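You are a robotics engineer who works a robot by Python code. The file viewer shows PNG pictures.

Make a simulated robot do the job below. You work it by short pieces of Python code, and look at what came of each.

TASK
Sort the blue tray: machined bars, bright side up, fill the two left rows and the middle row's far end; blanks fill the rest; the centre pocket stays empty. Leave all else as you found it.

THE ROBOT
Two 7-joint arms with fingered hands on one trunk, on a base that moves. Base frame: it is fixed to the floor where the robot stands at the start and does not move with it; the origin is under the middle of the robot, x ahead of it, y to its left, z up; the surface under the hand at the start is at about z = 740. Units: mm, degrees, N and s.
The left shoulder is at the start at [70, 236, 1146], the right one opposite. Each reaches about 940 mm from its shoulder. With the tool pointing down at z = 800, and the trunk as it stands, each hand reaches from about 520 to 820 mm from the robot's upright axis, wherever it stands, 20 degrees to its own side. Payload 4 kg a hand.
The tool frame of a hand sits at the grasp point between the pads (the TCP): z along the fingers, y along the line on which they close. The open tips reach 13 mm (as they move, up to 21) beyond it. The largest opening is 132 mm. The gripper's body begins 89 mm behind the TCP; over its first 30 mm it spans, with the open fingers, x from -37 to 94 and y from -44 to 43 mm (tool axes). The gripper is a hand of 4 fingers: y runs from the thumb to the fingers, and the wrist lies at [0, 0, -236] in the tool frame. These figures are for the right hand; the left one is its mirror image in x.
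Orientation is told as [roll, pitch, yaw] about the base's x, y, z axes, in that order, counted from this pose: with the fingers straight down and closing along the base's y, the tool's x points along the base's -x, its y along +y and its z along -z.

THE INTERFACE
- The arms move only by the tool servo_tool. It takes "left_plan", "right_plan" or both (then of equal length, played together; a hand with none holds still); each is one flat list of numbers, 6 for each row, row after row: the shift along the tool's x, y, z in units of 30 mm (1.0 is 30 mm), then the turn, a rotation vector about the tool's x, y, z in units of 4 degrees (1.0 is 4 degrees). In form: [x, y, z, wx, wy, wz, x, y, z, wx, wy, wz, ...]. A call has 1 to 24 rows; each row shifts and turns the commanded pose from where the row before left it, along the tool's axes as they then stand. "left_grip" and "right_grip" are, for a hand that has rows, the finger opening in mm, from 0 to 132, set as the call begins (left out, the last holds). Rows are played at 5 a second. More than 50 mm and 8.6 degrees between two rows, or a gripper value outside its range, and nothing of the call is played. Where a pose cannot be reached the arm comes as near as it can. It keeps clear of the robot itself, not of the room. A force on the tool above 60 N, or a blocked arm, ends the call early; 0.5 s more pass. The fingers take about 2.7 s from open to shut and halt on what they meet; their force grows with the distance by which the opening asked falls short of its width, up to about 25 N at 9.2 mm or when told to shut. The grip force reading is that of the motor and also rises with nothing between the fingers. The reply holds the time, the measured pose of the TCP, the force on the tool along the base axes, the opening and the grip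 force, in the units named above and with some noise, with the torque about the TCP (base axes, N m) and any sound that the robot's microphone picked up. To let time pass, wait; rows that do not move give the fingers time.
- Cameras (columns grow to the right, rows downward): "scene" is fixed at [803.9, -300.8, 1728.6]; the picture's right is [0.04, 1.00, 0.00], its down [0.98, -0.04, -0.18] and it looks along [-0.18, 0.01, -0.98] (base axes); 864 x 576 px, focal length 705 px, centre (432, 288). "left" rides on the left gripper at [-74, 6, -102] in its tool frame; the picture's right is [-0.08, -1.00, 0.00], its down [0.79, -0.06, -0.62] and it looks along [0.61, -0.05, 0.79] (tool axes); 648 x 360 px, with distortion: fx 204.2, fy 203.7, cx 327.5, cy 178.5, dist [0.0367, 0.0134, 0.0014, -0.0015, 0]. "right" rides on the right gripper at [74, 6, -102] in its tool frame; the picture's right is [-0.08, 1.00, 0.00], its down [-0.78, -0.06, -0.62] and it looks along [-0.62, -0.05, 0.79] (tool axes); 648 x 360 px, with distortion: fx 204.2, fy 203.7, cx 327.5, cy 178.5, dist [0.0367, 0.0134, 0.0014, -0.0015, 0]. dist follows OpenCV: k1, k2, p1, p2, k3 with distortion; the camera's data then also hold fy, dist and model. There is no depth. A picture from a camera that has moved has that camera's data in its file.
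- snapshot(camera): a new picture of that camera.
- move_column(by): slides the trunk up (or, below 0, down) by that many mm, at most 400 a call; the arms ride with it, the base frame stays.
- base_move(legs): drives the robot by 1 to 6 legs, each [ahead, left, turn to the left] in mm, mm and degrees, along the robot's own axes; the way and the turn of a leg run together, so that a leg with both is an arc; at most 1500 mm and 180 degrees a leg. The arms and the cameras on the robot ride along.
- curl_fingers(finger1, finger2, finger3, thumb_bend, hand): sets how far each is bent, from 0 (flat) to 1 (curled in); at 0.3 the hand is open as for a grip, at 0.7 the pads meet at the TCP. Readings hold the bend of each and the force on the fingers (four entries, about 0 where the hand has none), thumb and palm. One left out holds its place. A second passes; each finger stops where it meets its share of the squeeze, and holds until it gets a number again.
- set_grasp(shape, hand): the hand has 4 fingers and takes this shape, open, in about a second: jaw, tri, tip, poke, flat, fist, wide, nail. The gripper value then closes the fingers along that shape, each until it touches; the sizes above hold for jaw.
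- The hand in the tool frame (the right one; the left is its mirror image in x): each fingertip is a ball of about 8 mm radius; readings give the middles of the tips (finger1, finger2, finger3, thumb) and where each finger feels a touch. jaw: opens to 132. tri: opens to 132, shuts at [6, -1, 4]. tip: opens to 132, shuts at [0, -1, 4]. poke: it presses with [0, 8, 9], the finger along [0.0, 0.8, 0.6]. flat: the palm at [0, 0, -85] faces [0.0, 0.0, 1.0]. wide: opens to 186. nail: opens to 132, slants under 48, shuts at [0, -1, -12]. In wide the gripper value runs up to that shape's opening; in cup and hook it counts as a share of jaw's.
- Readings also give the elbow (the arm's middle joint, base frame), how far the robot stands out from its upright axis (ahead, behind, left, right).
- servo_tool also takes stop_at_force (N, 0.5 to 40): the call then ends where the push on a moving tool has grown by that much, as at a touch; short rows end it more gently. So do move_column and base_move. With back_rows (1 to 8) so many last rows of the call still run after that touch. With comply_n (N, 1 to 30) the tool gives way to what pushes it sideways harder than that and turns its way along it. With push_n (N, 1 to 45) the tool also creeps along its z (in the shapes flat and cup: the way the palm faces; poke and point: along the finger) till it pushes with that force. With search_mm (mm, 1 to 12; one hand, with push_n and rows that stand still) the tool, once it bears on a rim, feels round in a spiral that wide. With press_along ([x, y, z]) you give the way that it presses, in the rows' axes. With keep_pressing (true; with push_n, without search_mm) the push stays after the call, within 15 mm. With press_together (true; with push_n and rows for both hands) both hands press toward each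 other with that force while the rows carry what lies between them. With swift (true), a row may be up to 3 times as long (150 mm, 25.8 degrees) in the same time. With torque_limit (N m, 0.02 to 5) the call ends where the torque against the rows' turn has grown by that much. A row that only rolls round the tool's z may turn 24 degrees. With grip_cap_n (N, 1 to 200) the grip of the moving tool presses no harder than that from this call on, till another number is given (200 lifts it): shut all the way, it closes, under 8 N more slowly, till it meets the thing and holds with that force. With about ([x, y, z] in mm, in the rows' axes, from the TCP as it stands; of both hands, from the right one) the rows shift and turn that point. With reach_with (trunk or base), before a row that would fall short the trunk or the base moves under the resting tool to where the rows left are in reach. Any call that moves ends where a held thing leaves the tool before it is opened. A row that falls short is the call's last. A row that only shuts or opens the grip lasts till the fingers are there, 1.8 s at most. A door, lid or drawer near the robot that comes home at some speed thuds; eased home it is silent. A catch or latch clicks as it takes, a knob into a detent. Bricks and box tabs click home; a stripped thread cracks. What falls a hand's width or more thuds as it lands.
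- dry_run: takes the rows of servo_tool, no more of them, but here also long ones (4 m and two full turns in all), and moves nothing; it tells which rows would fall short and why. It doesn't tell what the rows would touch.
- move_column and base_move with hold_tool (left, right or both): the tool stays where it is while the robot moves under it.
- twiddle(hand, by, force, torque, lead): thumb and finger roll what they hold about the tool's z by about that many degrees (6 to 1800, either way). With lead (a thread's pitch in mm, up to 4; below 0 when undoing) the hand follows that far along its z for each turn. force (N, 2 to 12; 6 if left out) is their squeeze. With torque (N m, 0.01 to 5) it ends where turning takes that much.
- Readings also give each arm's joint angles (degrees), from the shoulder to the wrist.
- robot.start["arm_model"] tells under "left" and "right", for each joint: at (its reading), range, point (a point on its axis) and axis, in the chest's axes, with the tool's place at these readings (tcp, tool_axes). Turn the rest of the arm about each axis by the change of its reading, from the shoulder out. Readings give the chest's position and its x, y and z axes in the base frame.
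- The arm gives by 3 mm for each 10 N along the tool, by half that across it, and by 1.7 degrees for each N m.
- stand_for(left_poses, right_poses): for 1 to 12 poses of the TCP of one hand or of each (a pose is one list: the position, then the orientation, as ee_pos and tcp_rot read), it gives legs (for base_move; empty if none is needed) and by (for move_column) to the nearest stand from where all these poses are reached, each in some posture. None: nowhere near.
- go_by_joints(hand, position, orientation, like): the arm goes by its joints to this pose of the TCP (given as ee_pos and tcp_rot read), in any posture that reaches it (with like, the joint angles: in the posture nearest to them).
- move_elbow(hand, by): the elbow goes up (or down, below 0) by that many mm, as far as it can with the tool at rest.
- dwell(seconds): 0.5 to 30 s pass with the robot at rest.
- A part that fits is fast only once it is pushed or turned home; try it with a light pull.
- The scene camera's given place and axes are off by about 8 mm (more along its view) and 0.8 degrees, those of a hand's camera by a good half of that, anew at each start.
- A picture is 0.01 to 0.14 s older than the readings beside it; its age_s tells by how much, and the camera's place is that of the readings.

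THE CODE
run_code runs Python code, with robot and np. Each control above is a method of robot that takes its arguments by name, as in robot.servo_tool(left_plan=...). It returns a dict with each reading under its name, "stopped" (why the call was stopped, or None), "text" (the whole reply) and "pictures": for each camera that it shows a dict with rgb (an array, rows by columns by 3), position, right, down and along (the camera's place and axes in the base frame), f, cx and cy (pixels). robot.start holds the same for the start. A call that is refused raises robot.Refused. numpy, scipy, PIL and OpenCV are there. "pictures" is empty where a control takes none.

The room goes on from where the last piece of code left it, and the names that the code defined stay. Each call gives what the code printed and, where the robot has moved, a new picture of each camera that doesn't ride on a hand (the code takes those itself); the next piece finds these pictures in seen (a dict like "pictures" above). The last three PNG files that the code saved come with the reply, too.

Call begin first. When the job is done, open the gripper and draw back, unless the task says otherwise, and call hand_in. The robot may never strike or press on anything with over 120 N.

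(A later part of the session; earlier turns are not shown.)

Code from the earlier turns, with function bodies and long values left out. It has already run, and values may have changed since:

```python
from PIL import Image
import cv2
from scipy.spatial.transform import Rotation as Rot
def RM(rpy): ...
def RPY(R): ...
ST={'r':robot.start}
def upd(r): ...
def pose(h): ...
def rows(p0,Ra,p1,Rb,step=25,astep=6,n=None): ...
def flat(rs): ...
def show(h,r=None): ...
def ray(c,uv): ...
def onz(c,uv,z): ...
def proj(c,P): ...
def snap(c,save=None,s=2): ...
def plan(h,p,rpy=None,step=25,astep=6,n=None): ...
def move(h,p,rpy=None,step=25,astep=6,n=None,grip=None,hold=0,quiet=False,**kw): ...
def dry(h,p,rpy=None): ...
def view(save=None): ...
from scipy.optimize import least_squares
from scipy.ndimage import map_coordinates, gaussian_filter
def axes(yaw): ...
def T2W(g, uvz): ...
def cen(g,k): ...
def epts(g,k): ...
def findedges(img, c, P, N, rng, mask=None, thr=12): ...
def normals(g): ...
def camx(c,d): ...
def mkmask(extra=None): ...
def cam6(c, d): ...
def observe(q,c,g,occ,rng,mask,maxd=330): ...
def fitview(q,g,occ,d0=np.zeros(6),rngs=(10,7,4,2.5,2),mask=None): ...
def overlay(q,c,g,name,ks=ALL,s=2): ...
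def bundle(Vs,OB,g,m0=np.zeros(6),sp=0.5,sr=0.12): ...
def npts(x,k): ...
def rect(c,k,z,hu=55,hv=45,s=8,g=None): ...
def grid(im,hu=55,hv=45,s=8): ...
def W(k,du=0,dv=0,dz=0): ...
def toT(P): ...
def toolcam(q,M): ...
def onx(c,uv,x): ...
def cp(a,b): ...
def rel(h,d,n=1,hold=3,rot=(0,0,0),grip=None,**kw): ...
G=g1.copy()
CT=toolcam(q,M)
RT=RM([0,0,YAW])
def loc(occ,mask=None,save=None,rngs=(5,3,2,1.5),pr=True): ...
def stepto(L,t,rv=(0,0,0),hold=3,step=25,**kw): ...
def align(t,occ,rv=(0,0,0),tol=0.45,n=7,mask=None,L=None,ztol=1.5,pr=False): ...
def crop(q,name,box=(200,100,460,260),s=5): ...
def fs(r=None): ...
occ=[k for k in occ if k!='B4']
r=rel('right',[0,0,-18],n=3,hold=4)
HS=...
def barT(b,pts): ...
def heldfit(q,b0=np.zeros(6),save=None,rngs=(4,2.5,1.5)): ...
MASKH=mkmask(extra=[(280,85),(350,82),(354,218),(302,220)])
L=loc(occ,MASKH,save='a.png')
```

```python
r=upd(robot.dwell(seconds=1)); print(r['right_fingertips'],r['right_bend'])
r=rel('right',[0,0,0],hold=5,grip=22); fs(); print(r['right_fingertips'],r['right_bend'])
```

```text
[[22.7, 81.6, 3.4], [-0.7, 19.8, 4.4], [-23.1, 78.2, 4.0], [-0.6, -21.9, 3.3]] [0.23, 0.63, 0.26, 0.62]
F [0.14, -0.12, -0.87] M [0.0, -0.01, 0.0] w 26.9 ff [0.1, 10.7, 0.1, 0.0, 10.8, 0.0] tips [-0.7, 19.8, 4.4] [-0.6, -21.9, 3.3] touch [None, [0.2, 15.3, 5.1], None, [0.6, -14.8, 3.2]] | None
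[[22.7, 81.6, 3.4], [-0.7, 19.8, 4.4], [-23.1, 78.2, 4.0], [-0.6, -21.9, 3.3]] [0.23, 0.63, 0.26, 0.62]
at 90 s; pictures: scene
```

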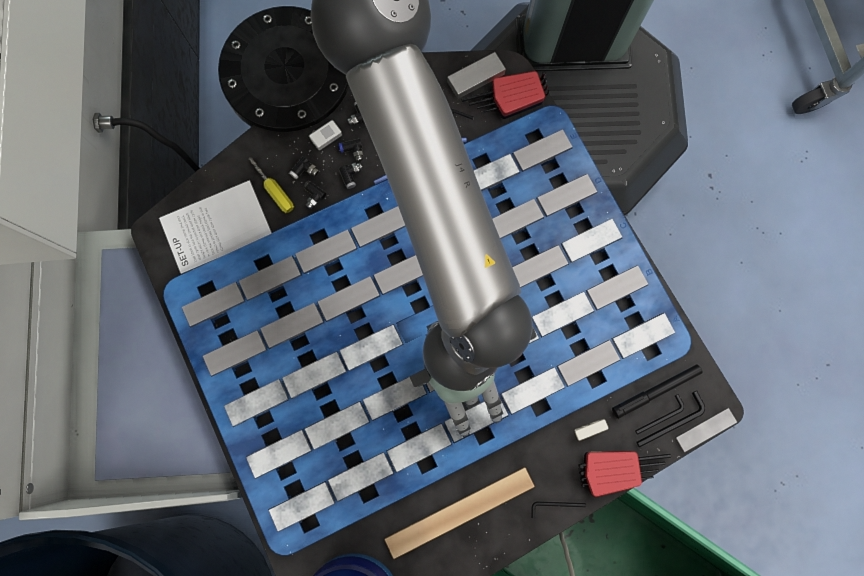

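```python
def mkmask2(extra=None):
    m=mkmask(extra).astype(np.uint8)
    cv2.fillPoly(m,[(np.array([(880,210),(1010,200),(1060,330),(1000,400),(830,400),(840,330),(880,330)])/2).astype(np.int32)],1)
    return m>0
MASKH=mkmask2(extra=[(280,85),(350,82),(354,218),(302,220)])
r=stepto(L,cen(G,'B4')+[0,0,15]); fs()
r=upd(robot.curl_fingers(finger1=0,finger3=0,hand='right')); fs(); print(r['right_fingertips'],r['right_bend'],r['right_shape'])
r=upd(robot.dwell(seconds=1)); fs(); print(r['right_fingertips'],r['right_bend'])
L=loc(occ,MASKH,save='a.png'); b=heldfit(L['q'])
```

```text
F [0.47, -0.1, -0.9] M [0.0, 0.04, 0.0] w 26.9 ff [0.0, 10.7, 0.0, 0.1, 10.7, 0.0] tips [-0.7, 19.8, 4.4] [-0.6, -21.9, 3.3] touch [None, [-0.4, 15.0, 4.8], None, [0.3, -15.1, 2.9]] | None
F [0.28, 0.0, -0.87] M [-0.03, -0.02, -0.03] w 103.3 ff [0.0, 10.7, 0.1, 0.0, 10.8, 0.0] tips [-0.7, 19.8, 4.4] [-0.6, -21.9, 3.3] touch [None, [0.2, 14.9, 5.4], None, [0.4, -15.0, 2.6]] | None
[[23.2, 93.3, -4.1], [-0.7, 19.8, 4.4], [-22.9, 96.6, -6.1], [-0.6, -21.9, 3.3]] [0.1, 0.63, 0.09, 0.62] fingers
F [0.01, 0.08, -0.53] M [0.0, 0.02, 0.0] w 104.1 ff [0.0, 10.8, 0.0, 0.0, 10.7, 0.1] tips [-0.7, 19.8, 4.4] [-0.6, -21.9, 3.3] touch [None, [0.0, 15.9, 5.3], None, [0.7, -14.7, 3.1]] | None
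[[24.1, 93.8, -4.6], [-0.7, 19.8, 4.4], [-23.2, 97.5, -8.6], [-0.6, -21.9, 3.3]] [0.09, 0.63, 0.06, 0.62]
vis [-0.51 74.34 15.16] [-0.1  -0.    0.04] kin [-0.   75.13 14.52] [-0.02 -0.03 -0.07] n 224 0.23
held [-0.24  0.14 -0.87  1.85 -0.88 -0.09] n 34 0.1
at 93 s; pictures: scene, a.png
```

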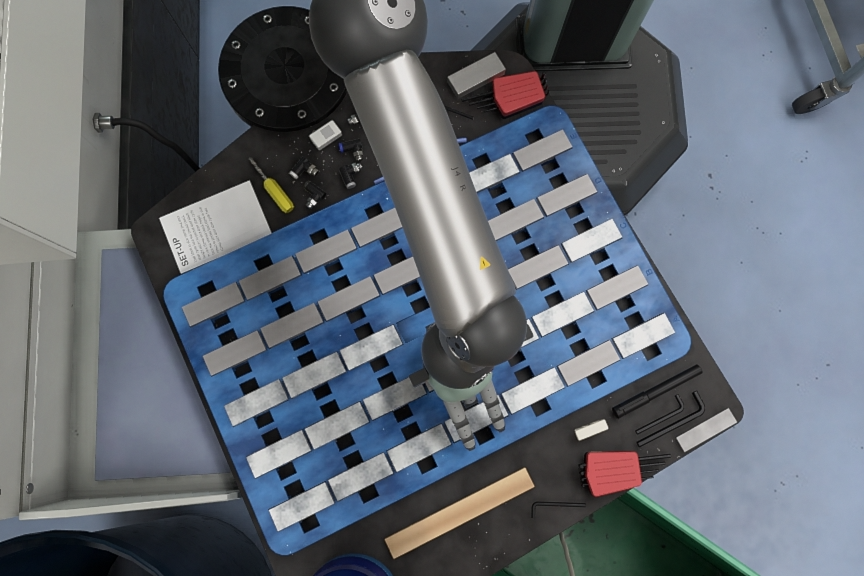

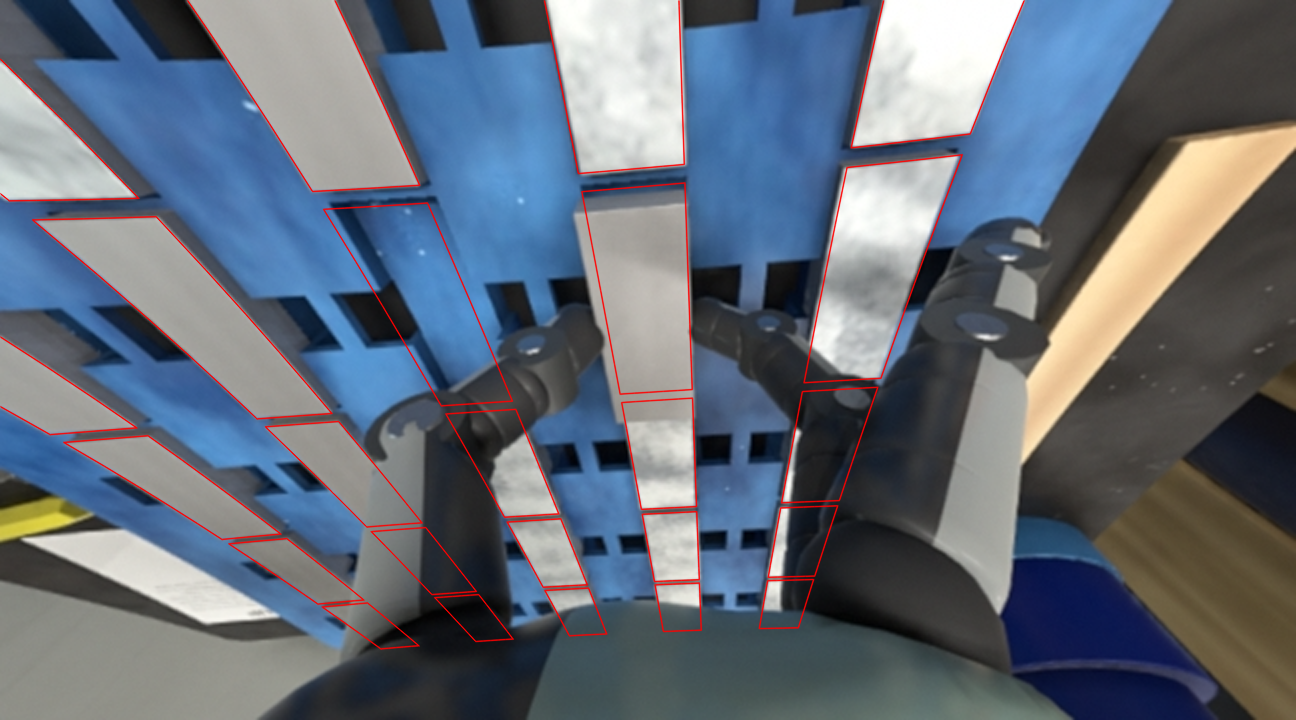

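```python
r=upd(robot.curl_fingers(finger1=0,finger3=0,hand='left')); print(r['left_shape'],r['left_fingertips'],r['left_bend'])
r=rel('left',[0,0,0],hold=5,grip=34); print(r['left_shape'],r['left_fingertips'],r['left_bend'],r['left_gripper_width'])
print(r['right_fingertips'],r['right_bend'])
r=upd(robot.curl_fingers(finger1=0,finger3=0,hand='right')); fs(); print(r['right_fingertips'],r['right_bend'],r['right_shape'])
L=loc(occ,MASKH); b=heldfit(L['q'])
```

```text
fingers [[-22.9, 103.1, -12.9], [-0.1, 23.3, 5.5], [23.3, 104.5, -13.3], [0.6, -24.2, 2.8]] [0.0, 0.61, 0.0, 0.6]
tip [[-22.7, 102.3, -11.8], [-0.6, 24.2, 4.5], [23.5, 103.0, -12.4], [-0.7, -27.1, 4.0]] [0.01, 0.6, 0.01, 0.59] 34.2
[[24.1, 93.8, -4.6], [-0.7, 19.8, 4.4], [-23.2, 97.5, -8.6], [-0.6, -21.9, 3.3]] [0.09, 0.63, 0.06, 0.62]
F [0.26, -0.19, -0.88] M [-0.02, 0.01, -0.01] w 107.9 ff [0.0, 10.8, 0.1, 0.0, 10.9, 0.1] tips [-0.7, 19.8, 4.4] [-0.6, -21.9, 3.3] touch [None, [0.5, 15.3, 5.2], None, [-0.1, -15.2, 3.5]] | None
[[23.1, 97.9, -7.7], [-0.7, 19.8, 4.4], [-22.8, 103.7, -13.2], [-0.6, -21.9, 3.3]] [0.05, 0.63, 0.0, 0.62] fingers
vis [-0.52 74.33 15.17] [-0.11  0.    0.04] kin [-0.   75.13 14.52] [-0.03 -0.03 -0.07] n 224 0.23
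held [-0.18  0.13 -0.77  1.73 -0.51 -0.05] n 34 0.09
at 96 s; pictures: scene
```

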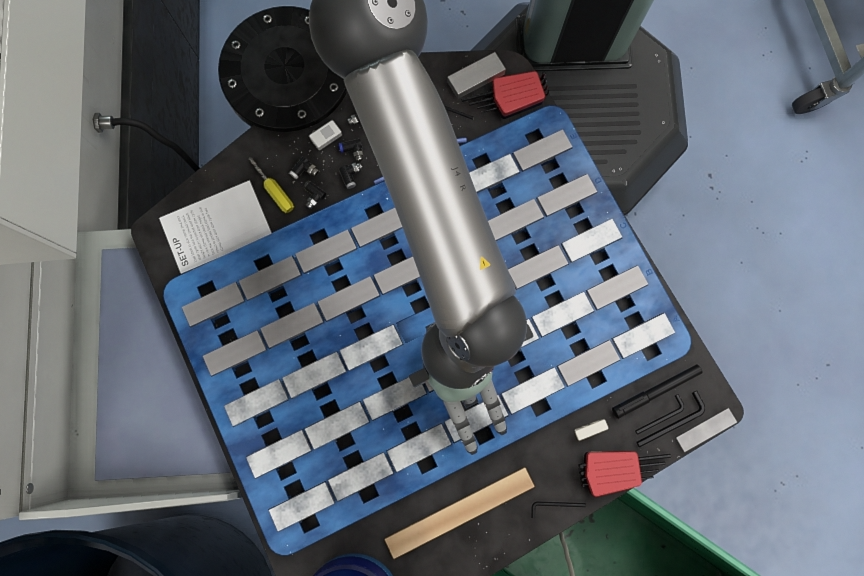

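```python
def barpose(L,b):
    P=L['p']+L['R']@np.array(b[:3]); R=L['R']@Rot.from_rotvec(np.radians(b[3:])).as_matrix()
    return toT(P)[0],np.degrees(Rot.from_matrix(RT.T@R).as_rotvec())
# thickness from the end face's lower edge
q=L['q']; im=gaussian_filter(q['rgb'][...,0].astype(float),0.5)
r=rel('right',[0,0,-15],n=2,hold=2)
L=loc(occ,MASKH); b=heldfit(L['q']); im=gaussian_filter(L['q']['rgb'][...,0].astype(float),0.5)
zs=np.arange(-3,20,1.); p=proj(CT,barT(b,np.c_[np.full(len(zs),G[6]/2),np.zeros(len(zs)),zs]))
print(np.c_[zs,map_coordinates(im,[p[:,1],p[:,0]],order=1)].round(0).T)
r=stepto(L,cen(G,'C4')+[0,0,28],step=15); fs()
L=align(cen(G,'C4')+[-b[0],-b[1],13],occ,mask=MASKH,tol=0.4); b=heldfit(L['q'],save='a.png'); print(barpose(L,b)); fs()
```

```text
vis [-0.62 74.18 30.93] [-0.15  0.01  0.  ] kin [-1.12 74.53 31.43] [-0.13 -0.12 -0.03] n 231 0.25
held [-0.15  0.07 -0.5   1.48  0.08 -0.04] n 34 0.13
[[ -3.  -2.  -1.   0.   1.   2.   3.   4.   5.   6.   7.   8.   9.  10.  11.  12.  13.  14.  15.  16.  17.  18.  19.]
 [161. 160. 152. 140. 126. 120. 116. 116. 116. 116. 115. 114. 112. 107.  99.  87.  75.  68.  61.  59.  57.  56.  56.]]
F [-0.31, 0.41, -0.57] M [0.0, 0.0, 0.0] w 106.7 ff [0.0, 10.7, 0.1, 0.0, 10.8, 0.1] tips [-0.7, 19.8, 4.4] [-0.6, -21.9, 3.3] touch [None, [-0.5, 15.7, 5.2], None, [-0.4, -15.2, 2.9]] | None
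aligned 2 err [-0.37 -0.39 -0.64] rv [ 0.21 -0.17  0.06] F [0.8, 0.9, -1.2]
held [-0.27  0.02 -0.15  1.99  0.06 -0.02] n 36 0.06
(array([-0.49199744, -0.43507434, 12.50955043]), array([ 2.20007148, -0.11154456,  0.04981093]))
F [-0.09, 0.18, -0.96] M [-0.02, -0.01, -0.01] w 106.7 ff [0.0, 10.8, 0.1, 0.0, 10.7, 0.1] tips [-0.7, 19.8, 4.4] [-0.6, -21.9, 3.3] touch [None, [1.2, 15.1, 5.2], None, [-0.3, -15.8, 2.9]] | None
at 101 s; pictures: scene, a.png
```

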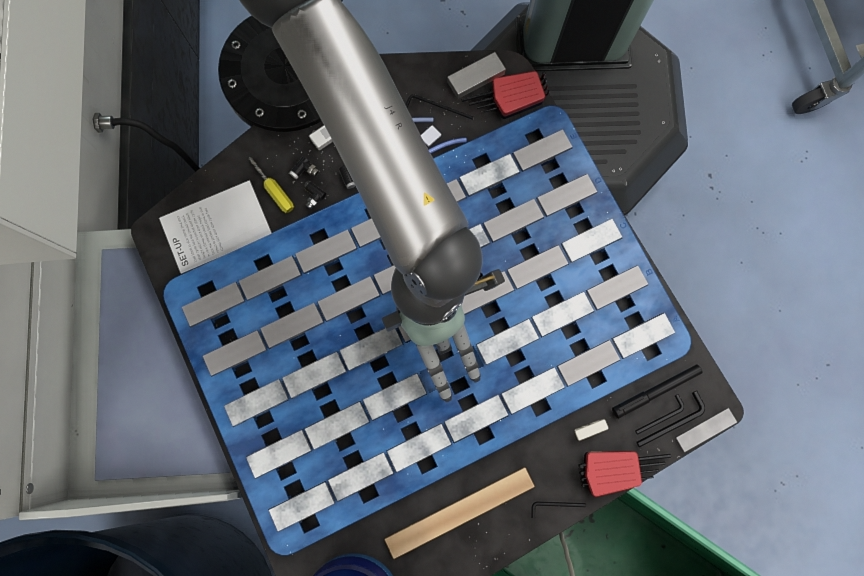

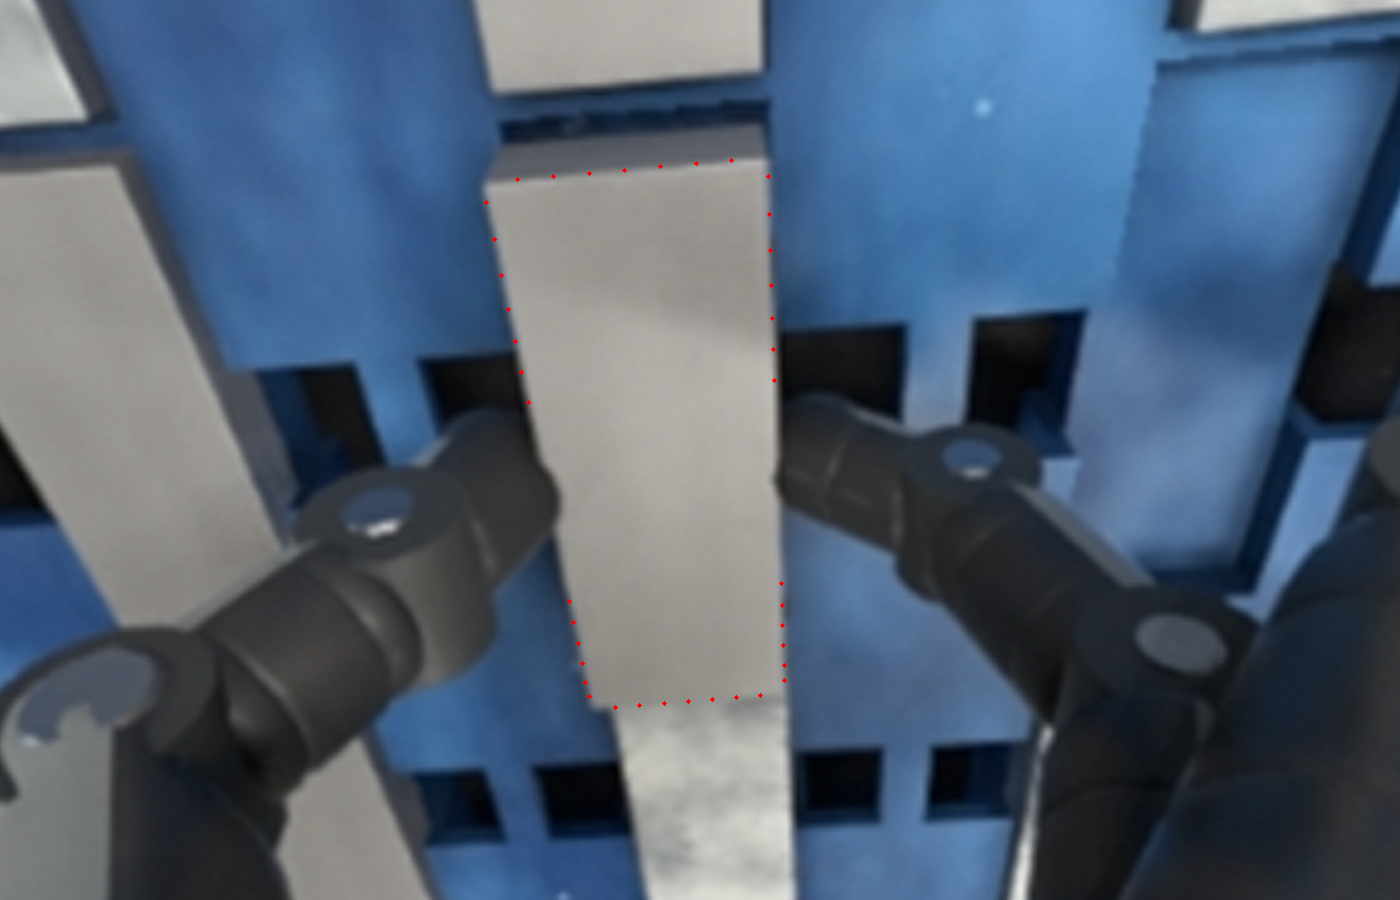

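```python
def bottom(L,b,k):
    P=L['p']+L['R']@barT(b,[0,0,12.])[0]
    return toT(P)[0]-cen(G,k)
L=align(cen(G,'C4')+[0.2,0.25,9.7],occ,mask=MASKH,tol=0.35,ztol=0.9); b=heldfit(L['q']); print(barpose(L,b),bottom(L,b,'C4')); fs()
r=rel('right',[0,0,3.5],n=4,hold=2,stop_at_force=2.5); fs()
L=loc(occ,MASKH); b=heldfit(L['q'],save='a.png'); print(barpose(L,b),bottom(L,b,'C4'))
```

```text
aligned 3 err [ 0.3   0.33 -0.38] rv [ 0.14  0.05 -0.29] F [0.0, 0.0, -2.0]
held [-0.19  0.04 -0.31  1.76  0.08 -0.  ] n 35 0.06
(array([0.31228526, 0.62475461, 9.63074045]), array([ 1.89964389,  0.12896491, -0.29345516])) [ 0.33823651  0.2266731  -2.36336649]
F [-0.02, 0.21, -0.9] M [0.02, 0.0, 0.01] w 106.7 ff [0.1, 10.7, 0.0, 0.0, 10.9, 0.0] tips [-0.7, 19.8, 4.4] [-0.6, -21.9, 3.3] touch [None, [0.1, 14.9, 5.0], None, [0.1, -15.2, 2.9]] | None
F [-0.69, -0.14, -0.5] M [0.0, -0.01, -0.04] w 106.7 ff [0.0, 10.8, 0.0, 0.0, 11.0, 0.0] tips [-0.7, 19.8, 4.4] [-0.6, -21.9, 3.3] touch [None, [-0.4, 13.8, 5.9], None, [-0.4, -14.8, 3.6]] | None
vis [0.08 1.01 5.79] [ 0.16  0.03 -0.27] kin [-0.04  1.66  6.17] [ 0.24  0.04 -0.25] n 172 0.23
held [-0.22  0.   -0.26  1.31 -0.29  0.1 ] n 35 0.06
(array([-0.14043119,  1.01489227,  6.05292075]), array([ 1.46071296, -0.26608753, -0.17289229])) [-0.19605948  0.70893795 -5.94334158]
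at 105 s; pictures: scene, a.png
```

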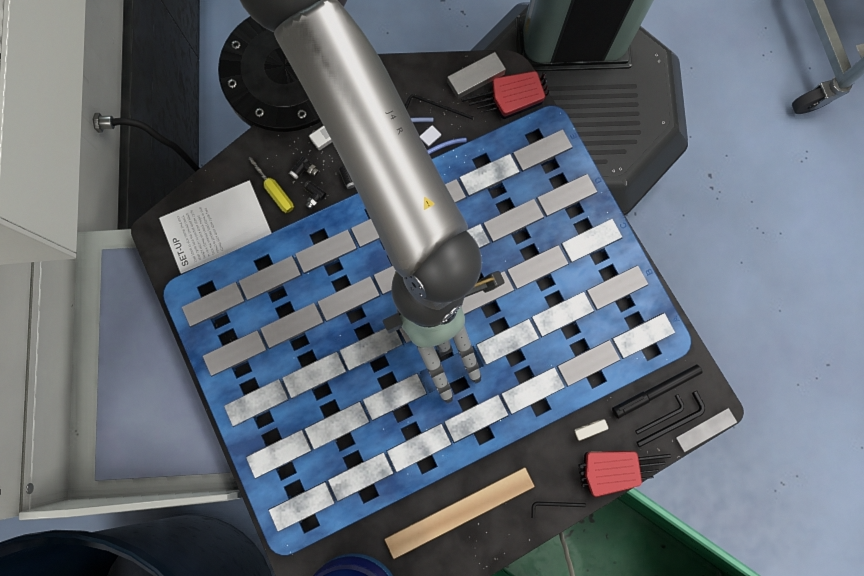

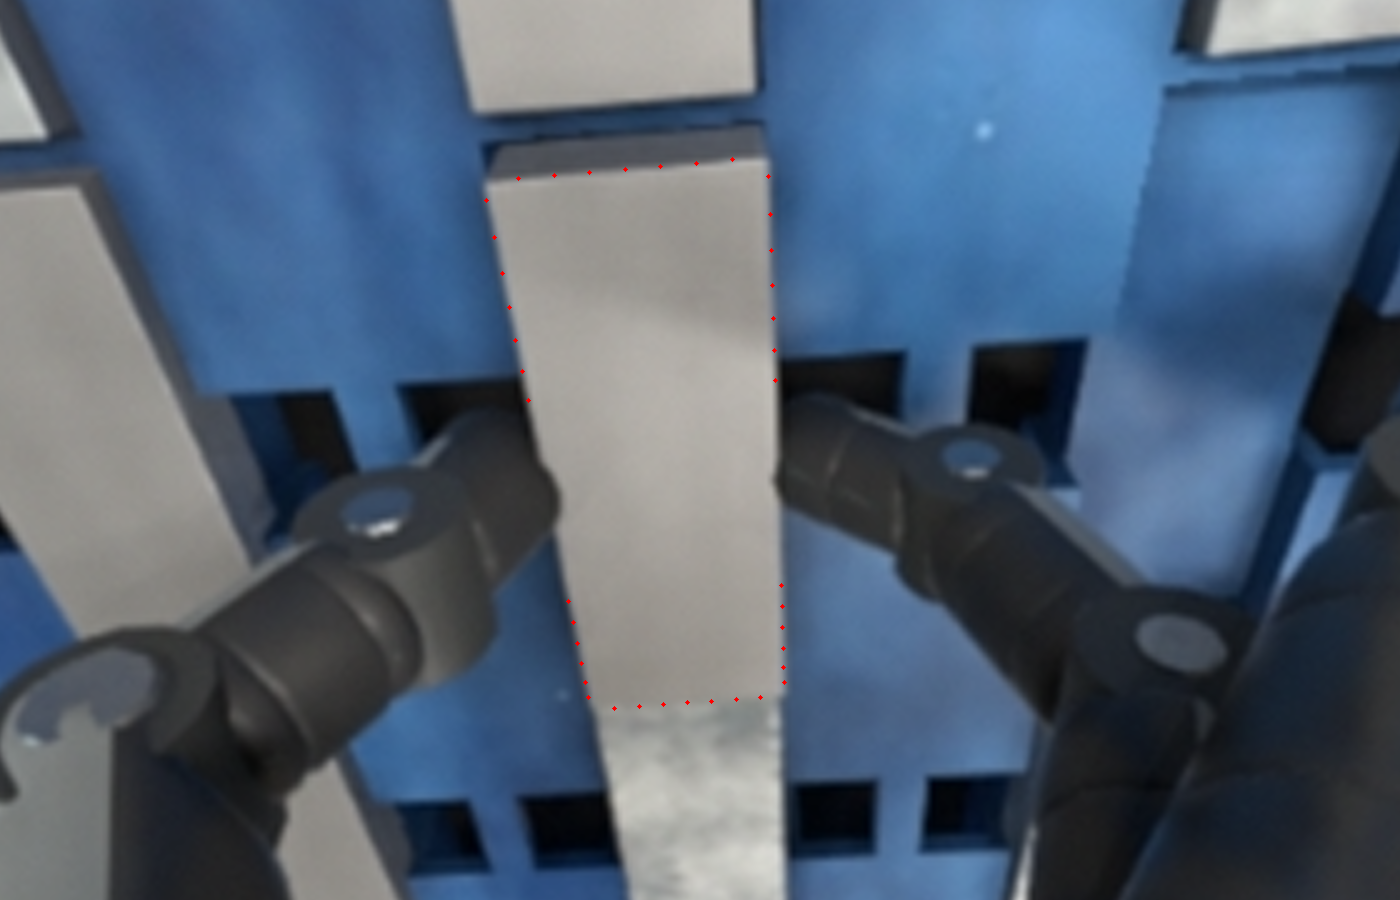

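```python
r=rel('right',[0,-0.6,6.5],n=7,hold=2,stop_at_force=3); fs()
L=loc(occ,MASKH); b=heldfit(L['q'],save='a.png'); t,rv=barpose(L,b); print(t,rv)
if t[2]<1.5:
    r=rel('right',[0,0,-0.5],hold=5,grip=32); fs(); print(r['right_fingertips'])
    r=rel('right',[0,0,-8],n=4,hold=0); fs()
    r=rel('right',[0,0,-22],n=3,hold=3); fs()
    occ=sorted(occ+['C4'])
    L=loc(occ,save='b.png')
```

```text
F [-0.06, -0.08, -0.92] M [0.02, -0.04, 0.02] w 106.7 ff [0.1, 10.8, 0.0, 0.0, 10.9, 0.0] tips [-0.7, 19.8, 4.4] [-0.6, -21.9, 3.3] touch [None, [-0.2, 14.7, 4.8], None, [0.3, -15.2, 3.1]] | None
vis [-0.21 -0.16  0.36] [ 0.25 -0.08 -0.31] kin [-0.28  0.46  0.64] [ 0.09  0.05 -0.23] n 144 0.23
held [-0.31 -0.01 -0.18  1.1  -0.14  0.04] n 40 0.06
[-0.51428617 -0.16186324  0.53642988] [ 1.34704066 -0.22121667 -0.27823613]
F [0.56, 0.21, -0.09] M [0.02, -0.03, -0.04] w 31.1 ff [0.1, 0.7, 0.1, 0.0, 1.0, 0.0] tips [0.1, 21.5, 4.3] [-0.2, -25.6, 3.4] touch [None, [0.7, 30.4, 6.2], None, [0.1, -30.2, 5.7]] | None
[[23.1, 96.9, -7.6], [0.1, 21.5, 4.3], [-22.8, 103.7, -13.2], [-0.2, -25.6, 3.4]]
F [-0.1, -0.4, 1.2] M [0.02, 0.0, 0.02] w 32.1 ff [0.0, 0.2, 0.0, 0.0, 0.0, 0.0] tips [0.7, 21.7, 4.6] [-0.2, -25.6, 3.4] touch None | None
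F [-0.1, 0.28, 0.04] M [-0.02, 0.02, -0.01] w 32.1 ff [0.1, 0.0, 0.1, 0.0, 0.1, 0.0] tips [0.7, 21.7, 4.6] [-0.2, -25.6, 3.4] touch None | None
vis [-0.07 -1.09 30.84] [ 0.09  0.15 -0.3 ] kin [ 0.15 -0.88 30.1 ] [ 0.1  -0.   -0.29] n 253 0.24
at 111 s; pictures: scene, a.png, b.png
```

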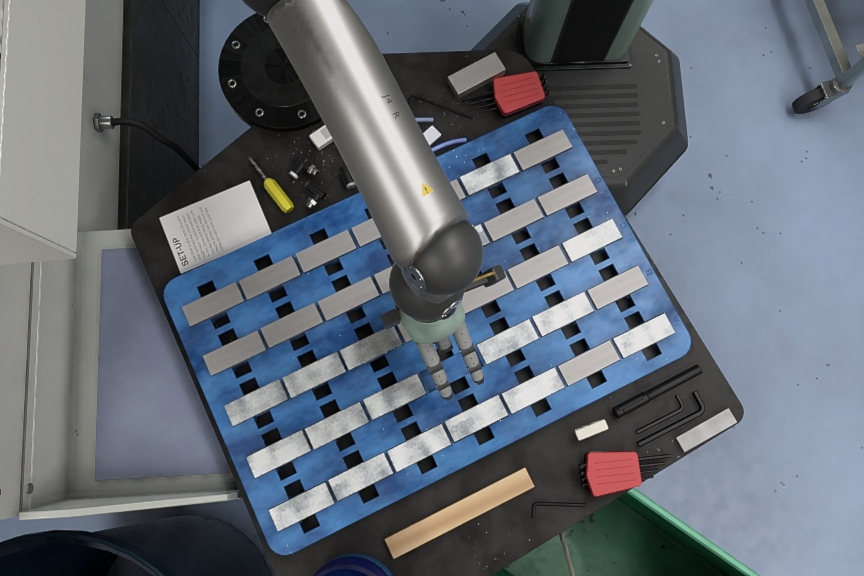

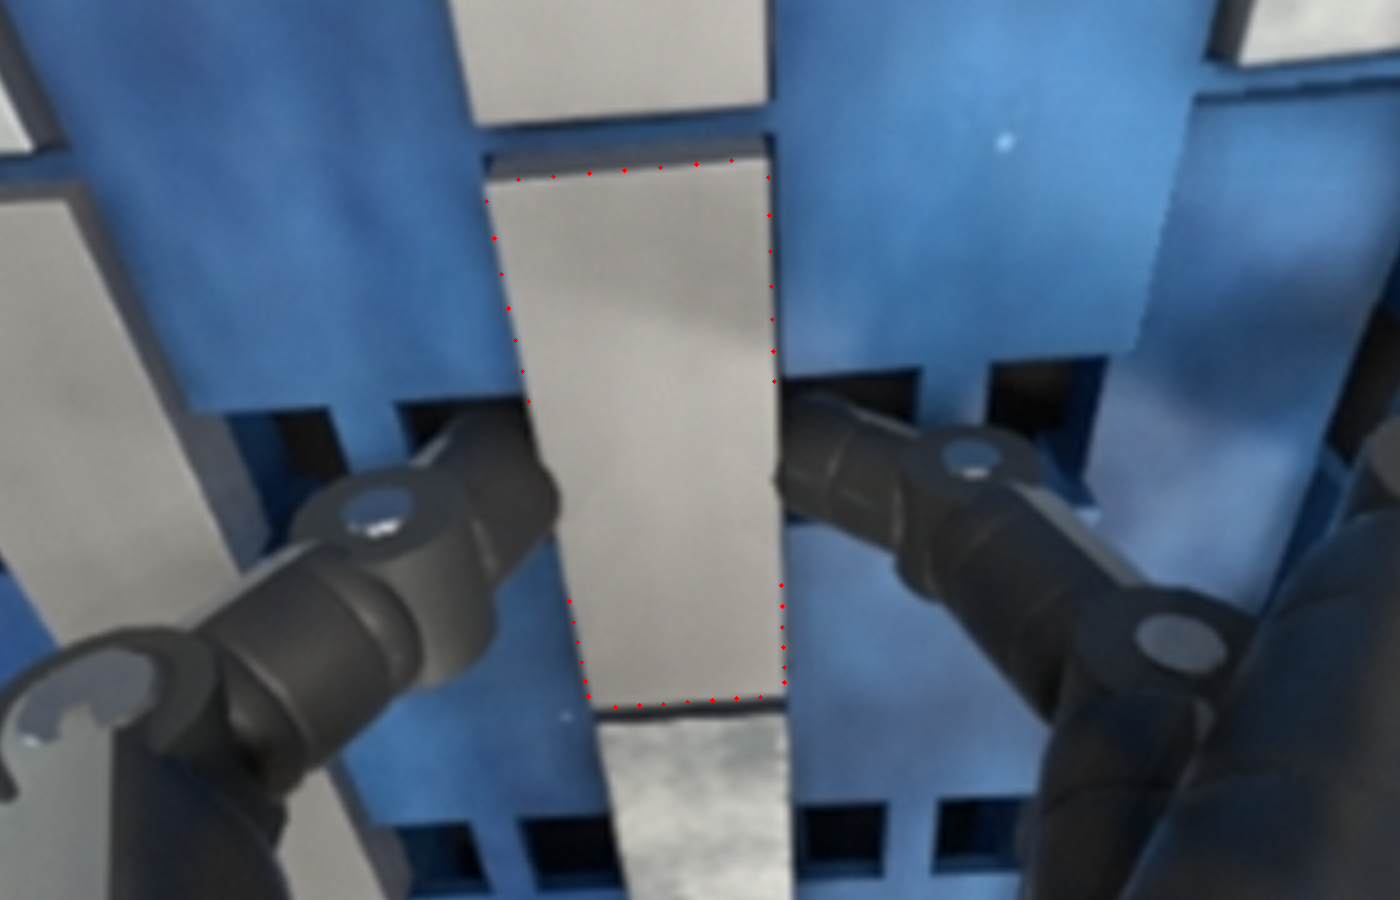

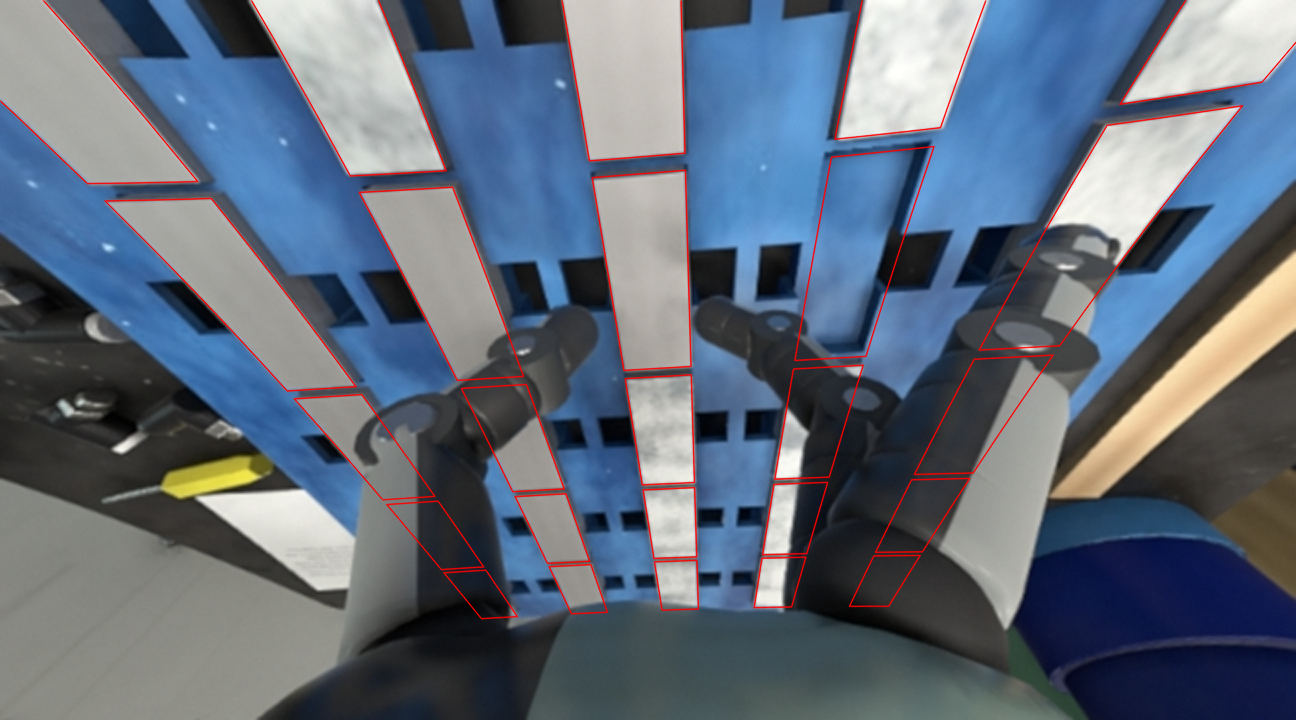

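```python
MASK=mkmask2()
def idle():
    for i in range(3):
        r=upd(robot.curl_fingers(finger1=0,finger3=0,hand='right'))
        ft=r['right_fingertips']
        if max(ft[0][2],ft[2][2])<-7: break
    print('idle',ft[0],ft[2])
def pick(k):
    global occ,L,b
    C=cen(G,k)
    L=loc(occ,pr=False,rngs=(7,5,3,2,1.5))
    assert L['t'][2]>24
    r=stepto(L,C+[0,0,30],step=22,hold=2,right_grip=36); assert not r['stopped']
    r=rel('right',[0,0,0],hold=2,grip=33)
    L=align(C+[0,0,15],occ,tol=0.6); assert np.abs(L['t']-C)[:2].max()<1.1
    r=rel('right',[0,0,L['t'][2]-2.5],n=9,hold=2,stop_at_force=3); fs()
    L=loc(occ); e=C-L['t']; assert L['t'][2]<5, 'not down'
    r=rel('right',[0,0,0],hold=3,grip=30)
    r=rel('right',[e[0]*.8,e[1]*.6,L['t'][2]-0.3],n=4,hold=2,stop_at_force=3); fs()
    L=loc(occ); assert L['t'][2]<2.2 and np.abs(L['t']-C)[:2].max()<1.8
    r=rel('right',[0,0,0],hold=4,grip=24,grip_cap_n=12); fs(); print(r['right_fingertips'])
    assert r['right_finger forces'][4]>6
    occ=[x for x in occ if x!=k]
    r=rel('right',[0,0,-12],n=6,hold=0); fs()
    r=rel('right',[0,0,-18],n=3,hold=2); fs(); print(r['right_fingertips'])
    idle()
    L=loc(occ,MASKH); b=heldfit(L['q'],save='a.png'); fs()
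pick('D5')
```

```text
aligned 7 err [ 0.07  0.54 -0.11] rv [-0.38  0.27  0.17] F [-0.6, 0.5, 0.5]
F [0.61, 0.47, 1.97] M [0.0, 0.02, -0.03] w 31.6 ff [0.1, 0.7, 0.0, 0.0, 1.7, 0.0] tips [-0.2, 24.8, 4.5] [0.3, -24.8, 3.8] touch [None, [0.4, 33.1, 7.2], None, [-0.5, -33.3, 6.7]] | None
vis [ 84.54 -74.49   2.35] [-0.34  0.23  0.17] kin [ 83.49 -74.07   2.74] [-0.22  0.33  0.21] n 184 0.25
F [0.04, -0.15, 1.87] M [-0.03, -0.05, 0.01] w 30.3 ff [0.1, 2.1, 0.0, 0.0, 1.5, 0.0] tips [-0.4, 22.5, 5.2] [0.1, -23.6, 3.4] touch [None, [-0.4, 31.2, 4.4], None, [-0.3, -29.1, 5.3]] | None
vis [ 85.87 -74.82   0.44] [-0.38  0.25  0.15] kin [ 85.51 -75.88   1.02] [-0.33  0.25  0.22] n 176 0.17
F [1.03, 0.25, 1.34] M [0.08, -0.27, 0.02] w 27.5 ff [1.4, 7.8, 4.0, 0.0, 9.9, 0.1] tips [-0.2, 20.8, 4.3] [-0.1, -22.4, 2.8] touch [[22.7, 87.4, 2.5], [-0.1, 13.3, 4.5], [-22.8, 88.0, 2.1], [0.2, -16.2, 3.1]] | None
[[23.2, 91.3, -3.5], [-0.2, 20.8, 4.3], [-23.1, 90.6, -2.6], [-0.1, -22.4, 2.8]]
F [0.6, -0.4, -0.5] M [-0.02, -0.01, 0.0] w 26.8 ff [0.1, 6.5, 0.0, 0.0, 6.4, 0.0] tips [-0.2, 20.8, 4.3] [-0.1, -22.4, 2.8] touch [None, [-0.3, 15.0, 4.4], None, [-0.8, -14.6, 3.2]] | None
F [0.38, 0.26, -0.7] M [0.01, -0.01, -0.01] w 26.7 ff [0.0, 6.0, 0.0, 0.0, 5.9, 0.1] tips [-0.2, 20.8, 4.3] [-0.1, -22.4, 2.8] touch [None, [0.0, 15.7, 5.5], None, [-0.4, -14.7, 2.8]] | None
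[[23.2, 78.0, 3.9], [-0.2, 20.8, 4.3], [-23.1, 83.9, 1.6], [-0.1, -22.4, 2.8]]
idle [22.7, 103.8, -12.8] [-23.1, 83.9, 1.6]
vis [ 85.19 -74.4   30.15] [-0.41  0.24  0.18] kin [ 84.23 -74.59  29.45] [-0.24  0.31  0.24] n 210 0.2
held [ 0.34  0.35 -0.01  2.17  0.18 -0.01] n 40 0.09
F [0.1, 0.1, -0.72] M [0.01, -0.01, -0.01] w 115.1 ff [0.0, 6.0, 0.1, 0.1, 6.0, 0.0] tips [-0.2, 20.8, 4.3] [-0.1, -22.4, 2.8] touch [None, [0.4, 15.1, 4.9], None, [-0.5, -14.8, 3.3]] | None
at 132 s; pictures: scene, a.png
```

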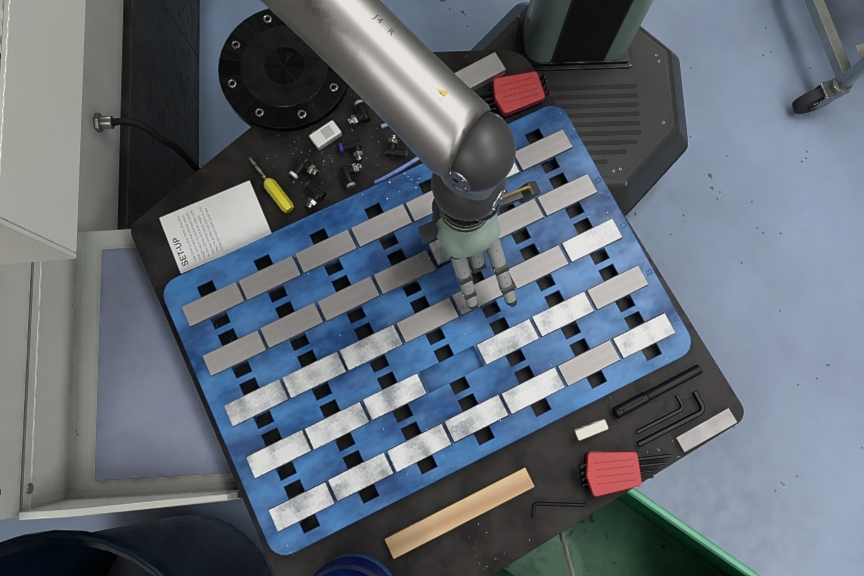

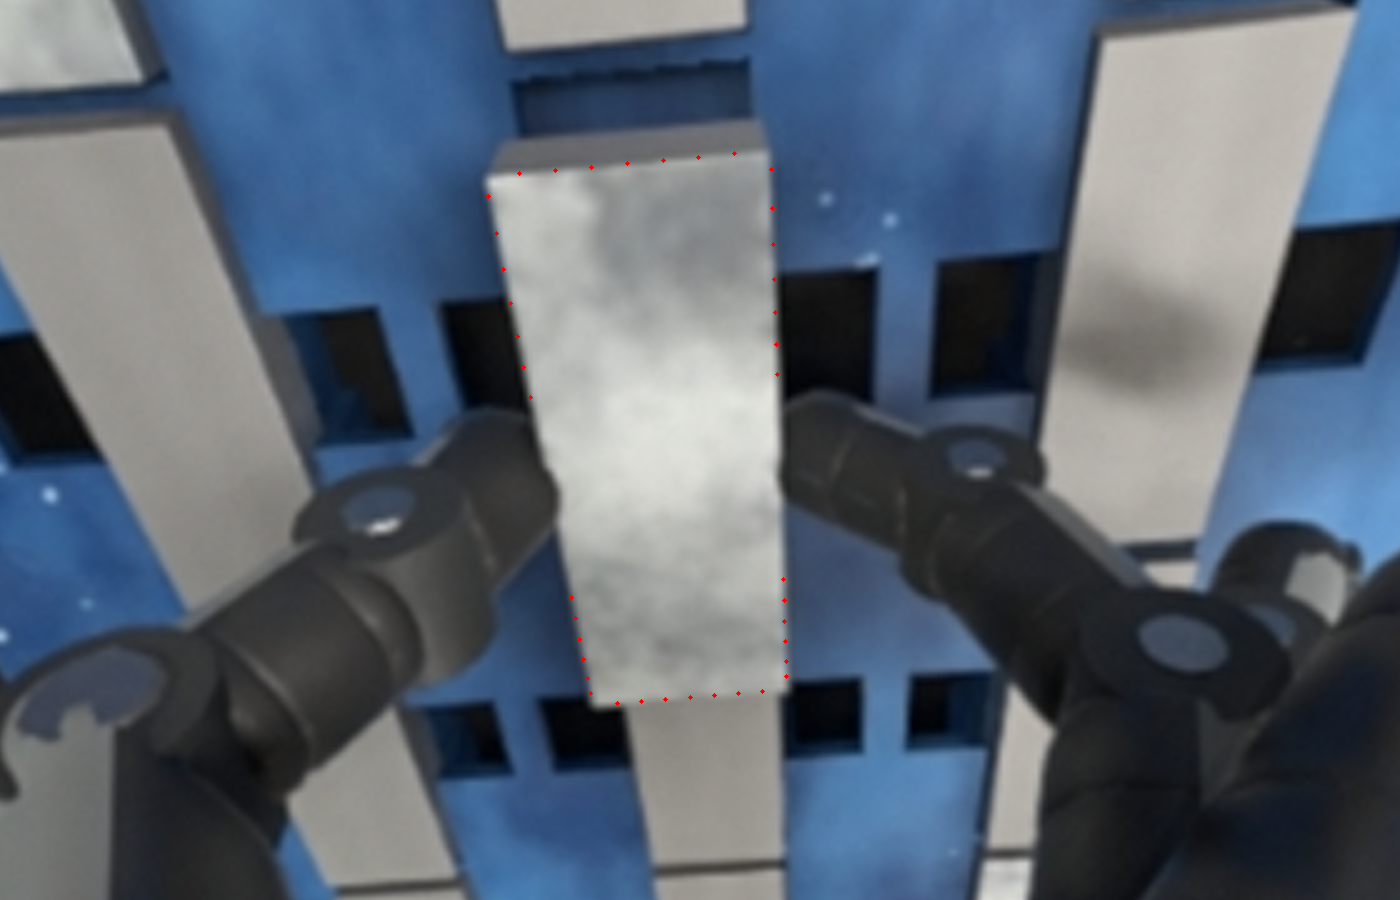

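```python
for v in [0.0,0.05,0.0]:
    r=upd(robot.curl_fingers(finger3=v,hand='right')); print(r['right_fingertips'],r['right_bend'],r['right_finger forces'])
print(r['text'])
```

```text
[[23.5, 106.0, -16.3], [-0.2, 20.8, 4.3], [-23.1, 83.9, 1.6], [-0.1, -22.4, 2.8]] [0.0, 0.63, 0.19, 0.62] [0.0, 6.0, 0.1, 0.0, 6.0, 0.0]
[[23.5, 106.0, -16.3], [-0.2, 20.8, 4.3], [-23.1, 83.9, 1.6], [-0.1, -22.4, 2.8]] [0.0, 0.63, 0.19, 0.62] [0.0, 6.0, 0.0, 0.0, 6.0, 0.0]
[[23.5, 106.0, -16.3], [-0.2, 20.8, 4.3], [-23.1, 83.9, 1.6], [-0.1, -22.4, 2.8]] [0.0, 0.63, 0.19, 0.62] [0.0, 6.1, 0.0, 0.0, 6.0, 0.0]
clock: 135.1
left_ee_pos: [531.0, 289.2, 918.9]
left_tcp_rot: [-0.2, 0.0, 30.1]
left_contact_force: [-0.1, 0.4, -0.1]
left_mean force: [0.07, -0.11, -0.1]
left_moment: [0.0, 0.02, -0.02]
left_gripper_width: 34.2
left_gripper_force: 0.0
left_shape: tip
left_bend: [0.01, 0.6, 0.01, 0.59]
left_finger forces: [0.1, 0.0, 0.0, 0.0, 0.0, 0.0]
left_fingertips: [[-22.7, 102.3, -11.8], [-0.6, 24.2, 4.5], [23.5, 103.0, -12.4], [-0.1, -26.7, 3.3]]
left_joint angles: [128.3, 46.3, -120.8, 124.6, -74.0, 19.8, -75.7]
left_elbow: [371.8, 526.7, 1290.4]
right_ee_pos: [565.3, -249.4, 795.8]
right_tcp_rot: [0.4, 0.3, -66.5]
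right_contact_force: [-0.3, -0.4, -0.5]
right_mean force: [-0.04, 0.32, -0.84]
right_moment: [0.0, -0.02, 0.01]
right_gripper_width: 117.2
right_gripper_force: 6.1
right_shape: fingers
right_bend: [0.0, 0.63, 0.19, 0.62]
right_finger forces: [0.0, 6.1, 0.0, 0.0, 6.0, 0.0]
right_fingertips: [[23.5, 106.0, -16.3], [-0.2, 20.8, 4.3], [-23.1, 83.9, 1.6], [-0.1, -22.4, 2.8]]
right_touch: [-, [0.0, 15.0, 5.7], -, [-0.1, -15.0, 3.1]]
right_joint angles: [108.6, 54.8, -121.4, 112.7, -70.6, 3.7, 122.0]
right_elbow: [372.3, -446.2, 1200.4]
trunk travel left (down, up): [-623.0, 317.0]
robot x, y, heading: [89.7, 59.8, -0.1]
stands out: [577.0, 288.0, 547.0, 586.0]
chest position: [93.9, 59.1, 1144.6]
chest axes: [[1.0, -0.0008, -0.0034], [0.0008, 1.0, 0.0003], [0.0034, -0.0003, 1.0]]
at 135 s; pictures: scene
```

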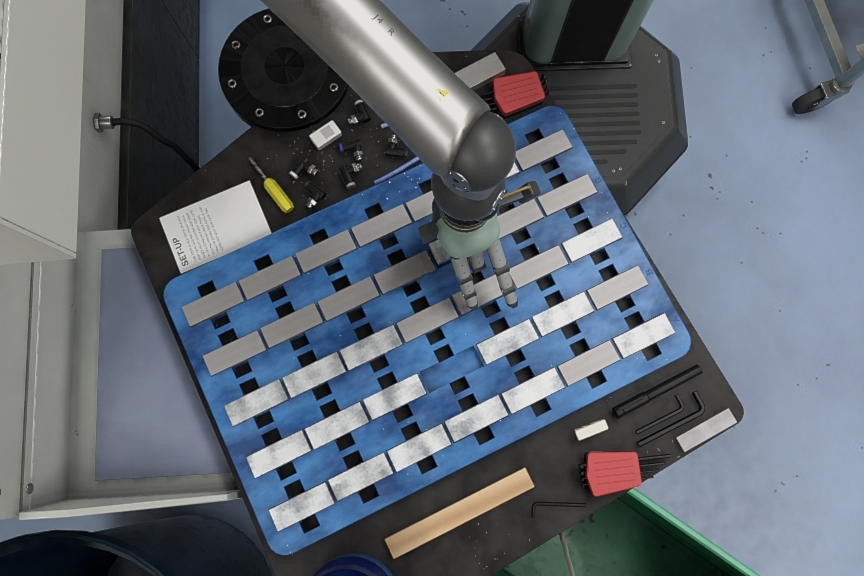

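```python
for v in [0.3,0.0,0.0]:
    r=upd(robot.curl_fingers(finger3=v,hand='right')); print(r['right_fingertips'],r['right_bend'],r['right_finger forces'])
L=loc(occ,MASKH); b=heldfit(L['q']); Image.fromarray(L['q']['rgb']).resize((1296,720),Image.LANCZOS).save('a.png')
```

```text
[[23.5, 106.0, -16.3], [-0.2, 20.8, 4.3], [-23.1, 83.9, 1.6], [-0.1, -22.4, 2.8]] [0.0, 0.63, 0.19, 0.62] [0.1, 6.0, 0.0, 0.0, 5.9, 0.1]
[[23.5, 106.0, -16.3], [-0.2, 20.8, 4.3], [-23.1, 83.9, 1.6], [-0.1, -22.4, 2.8]] [0.0, 0.63, 0.19, 0.62] [0.0, 6.0, 0.0, 0.0, 6.0, 0.0]
[[23.5, 106.0, -16.3], [-0.2, 20.8, 4.3], [-23.1, 83.9, 1.6], [-0.1, -22.4, 2.8]] [0.0, 0.63, 0.19, 0.62] [0.0, 6.0, 0.0, 0.0, 6.0, 0.0]
vis [ 85.21 -74.41  30.14] [-0.41  0.24  0.18] kin [ 84.23 -74.59  29.45] [-0.24  0.31  0.24] n 209 0.21
held [ 0.34  0.35 -0.02  2.1   0.16 -0.  ] n 40 0.08
at 138 s; pictures: scene, a.png
```

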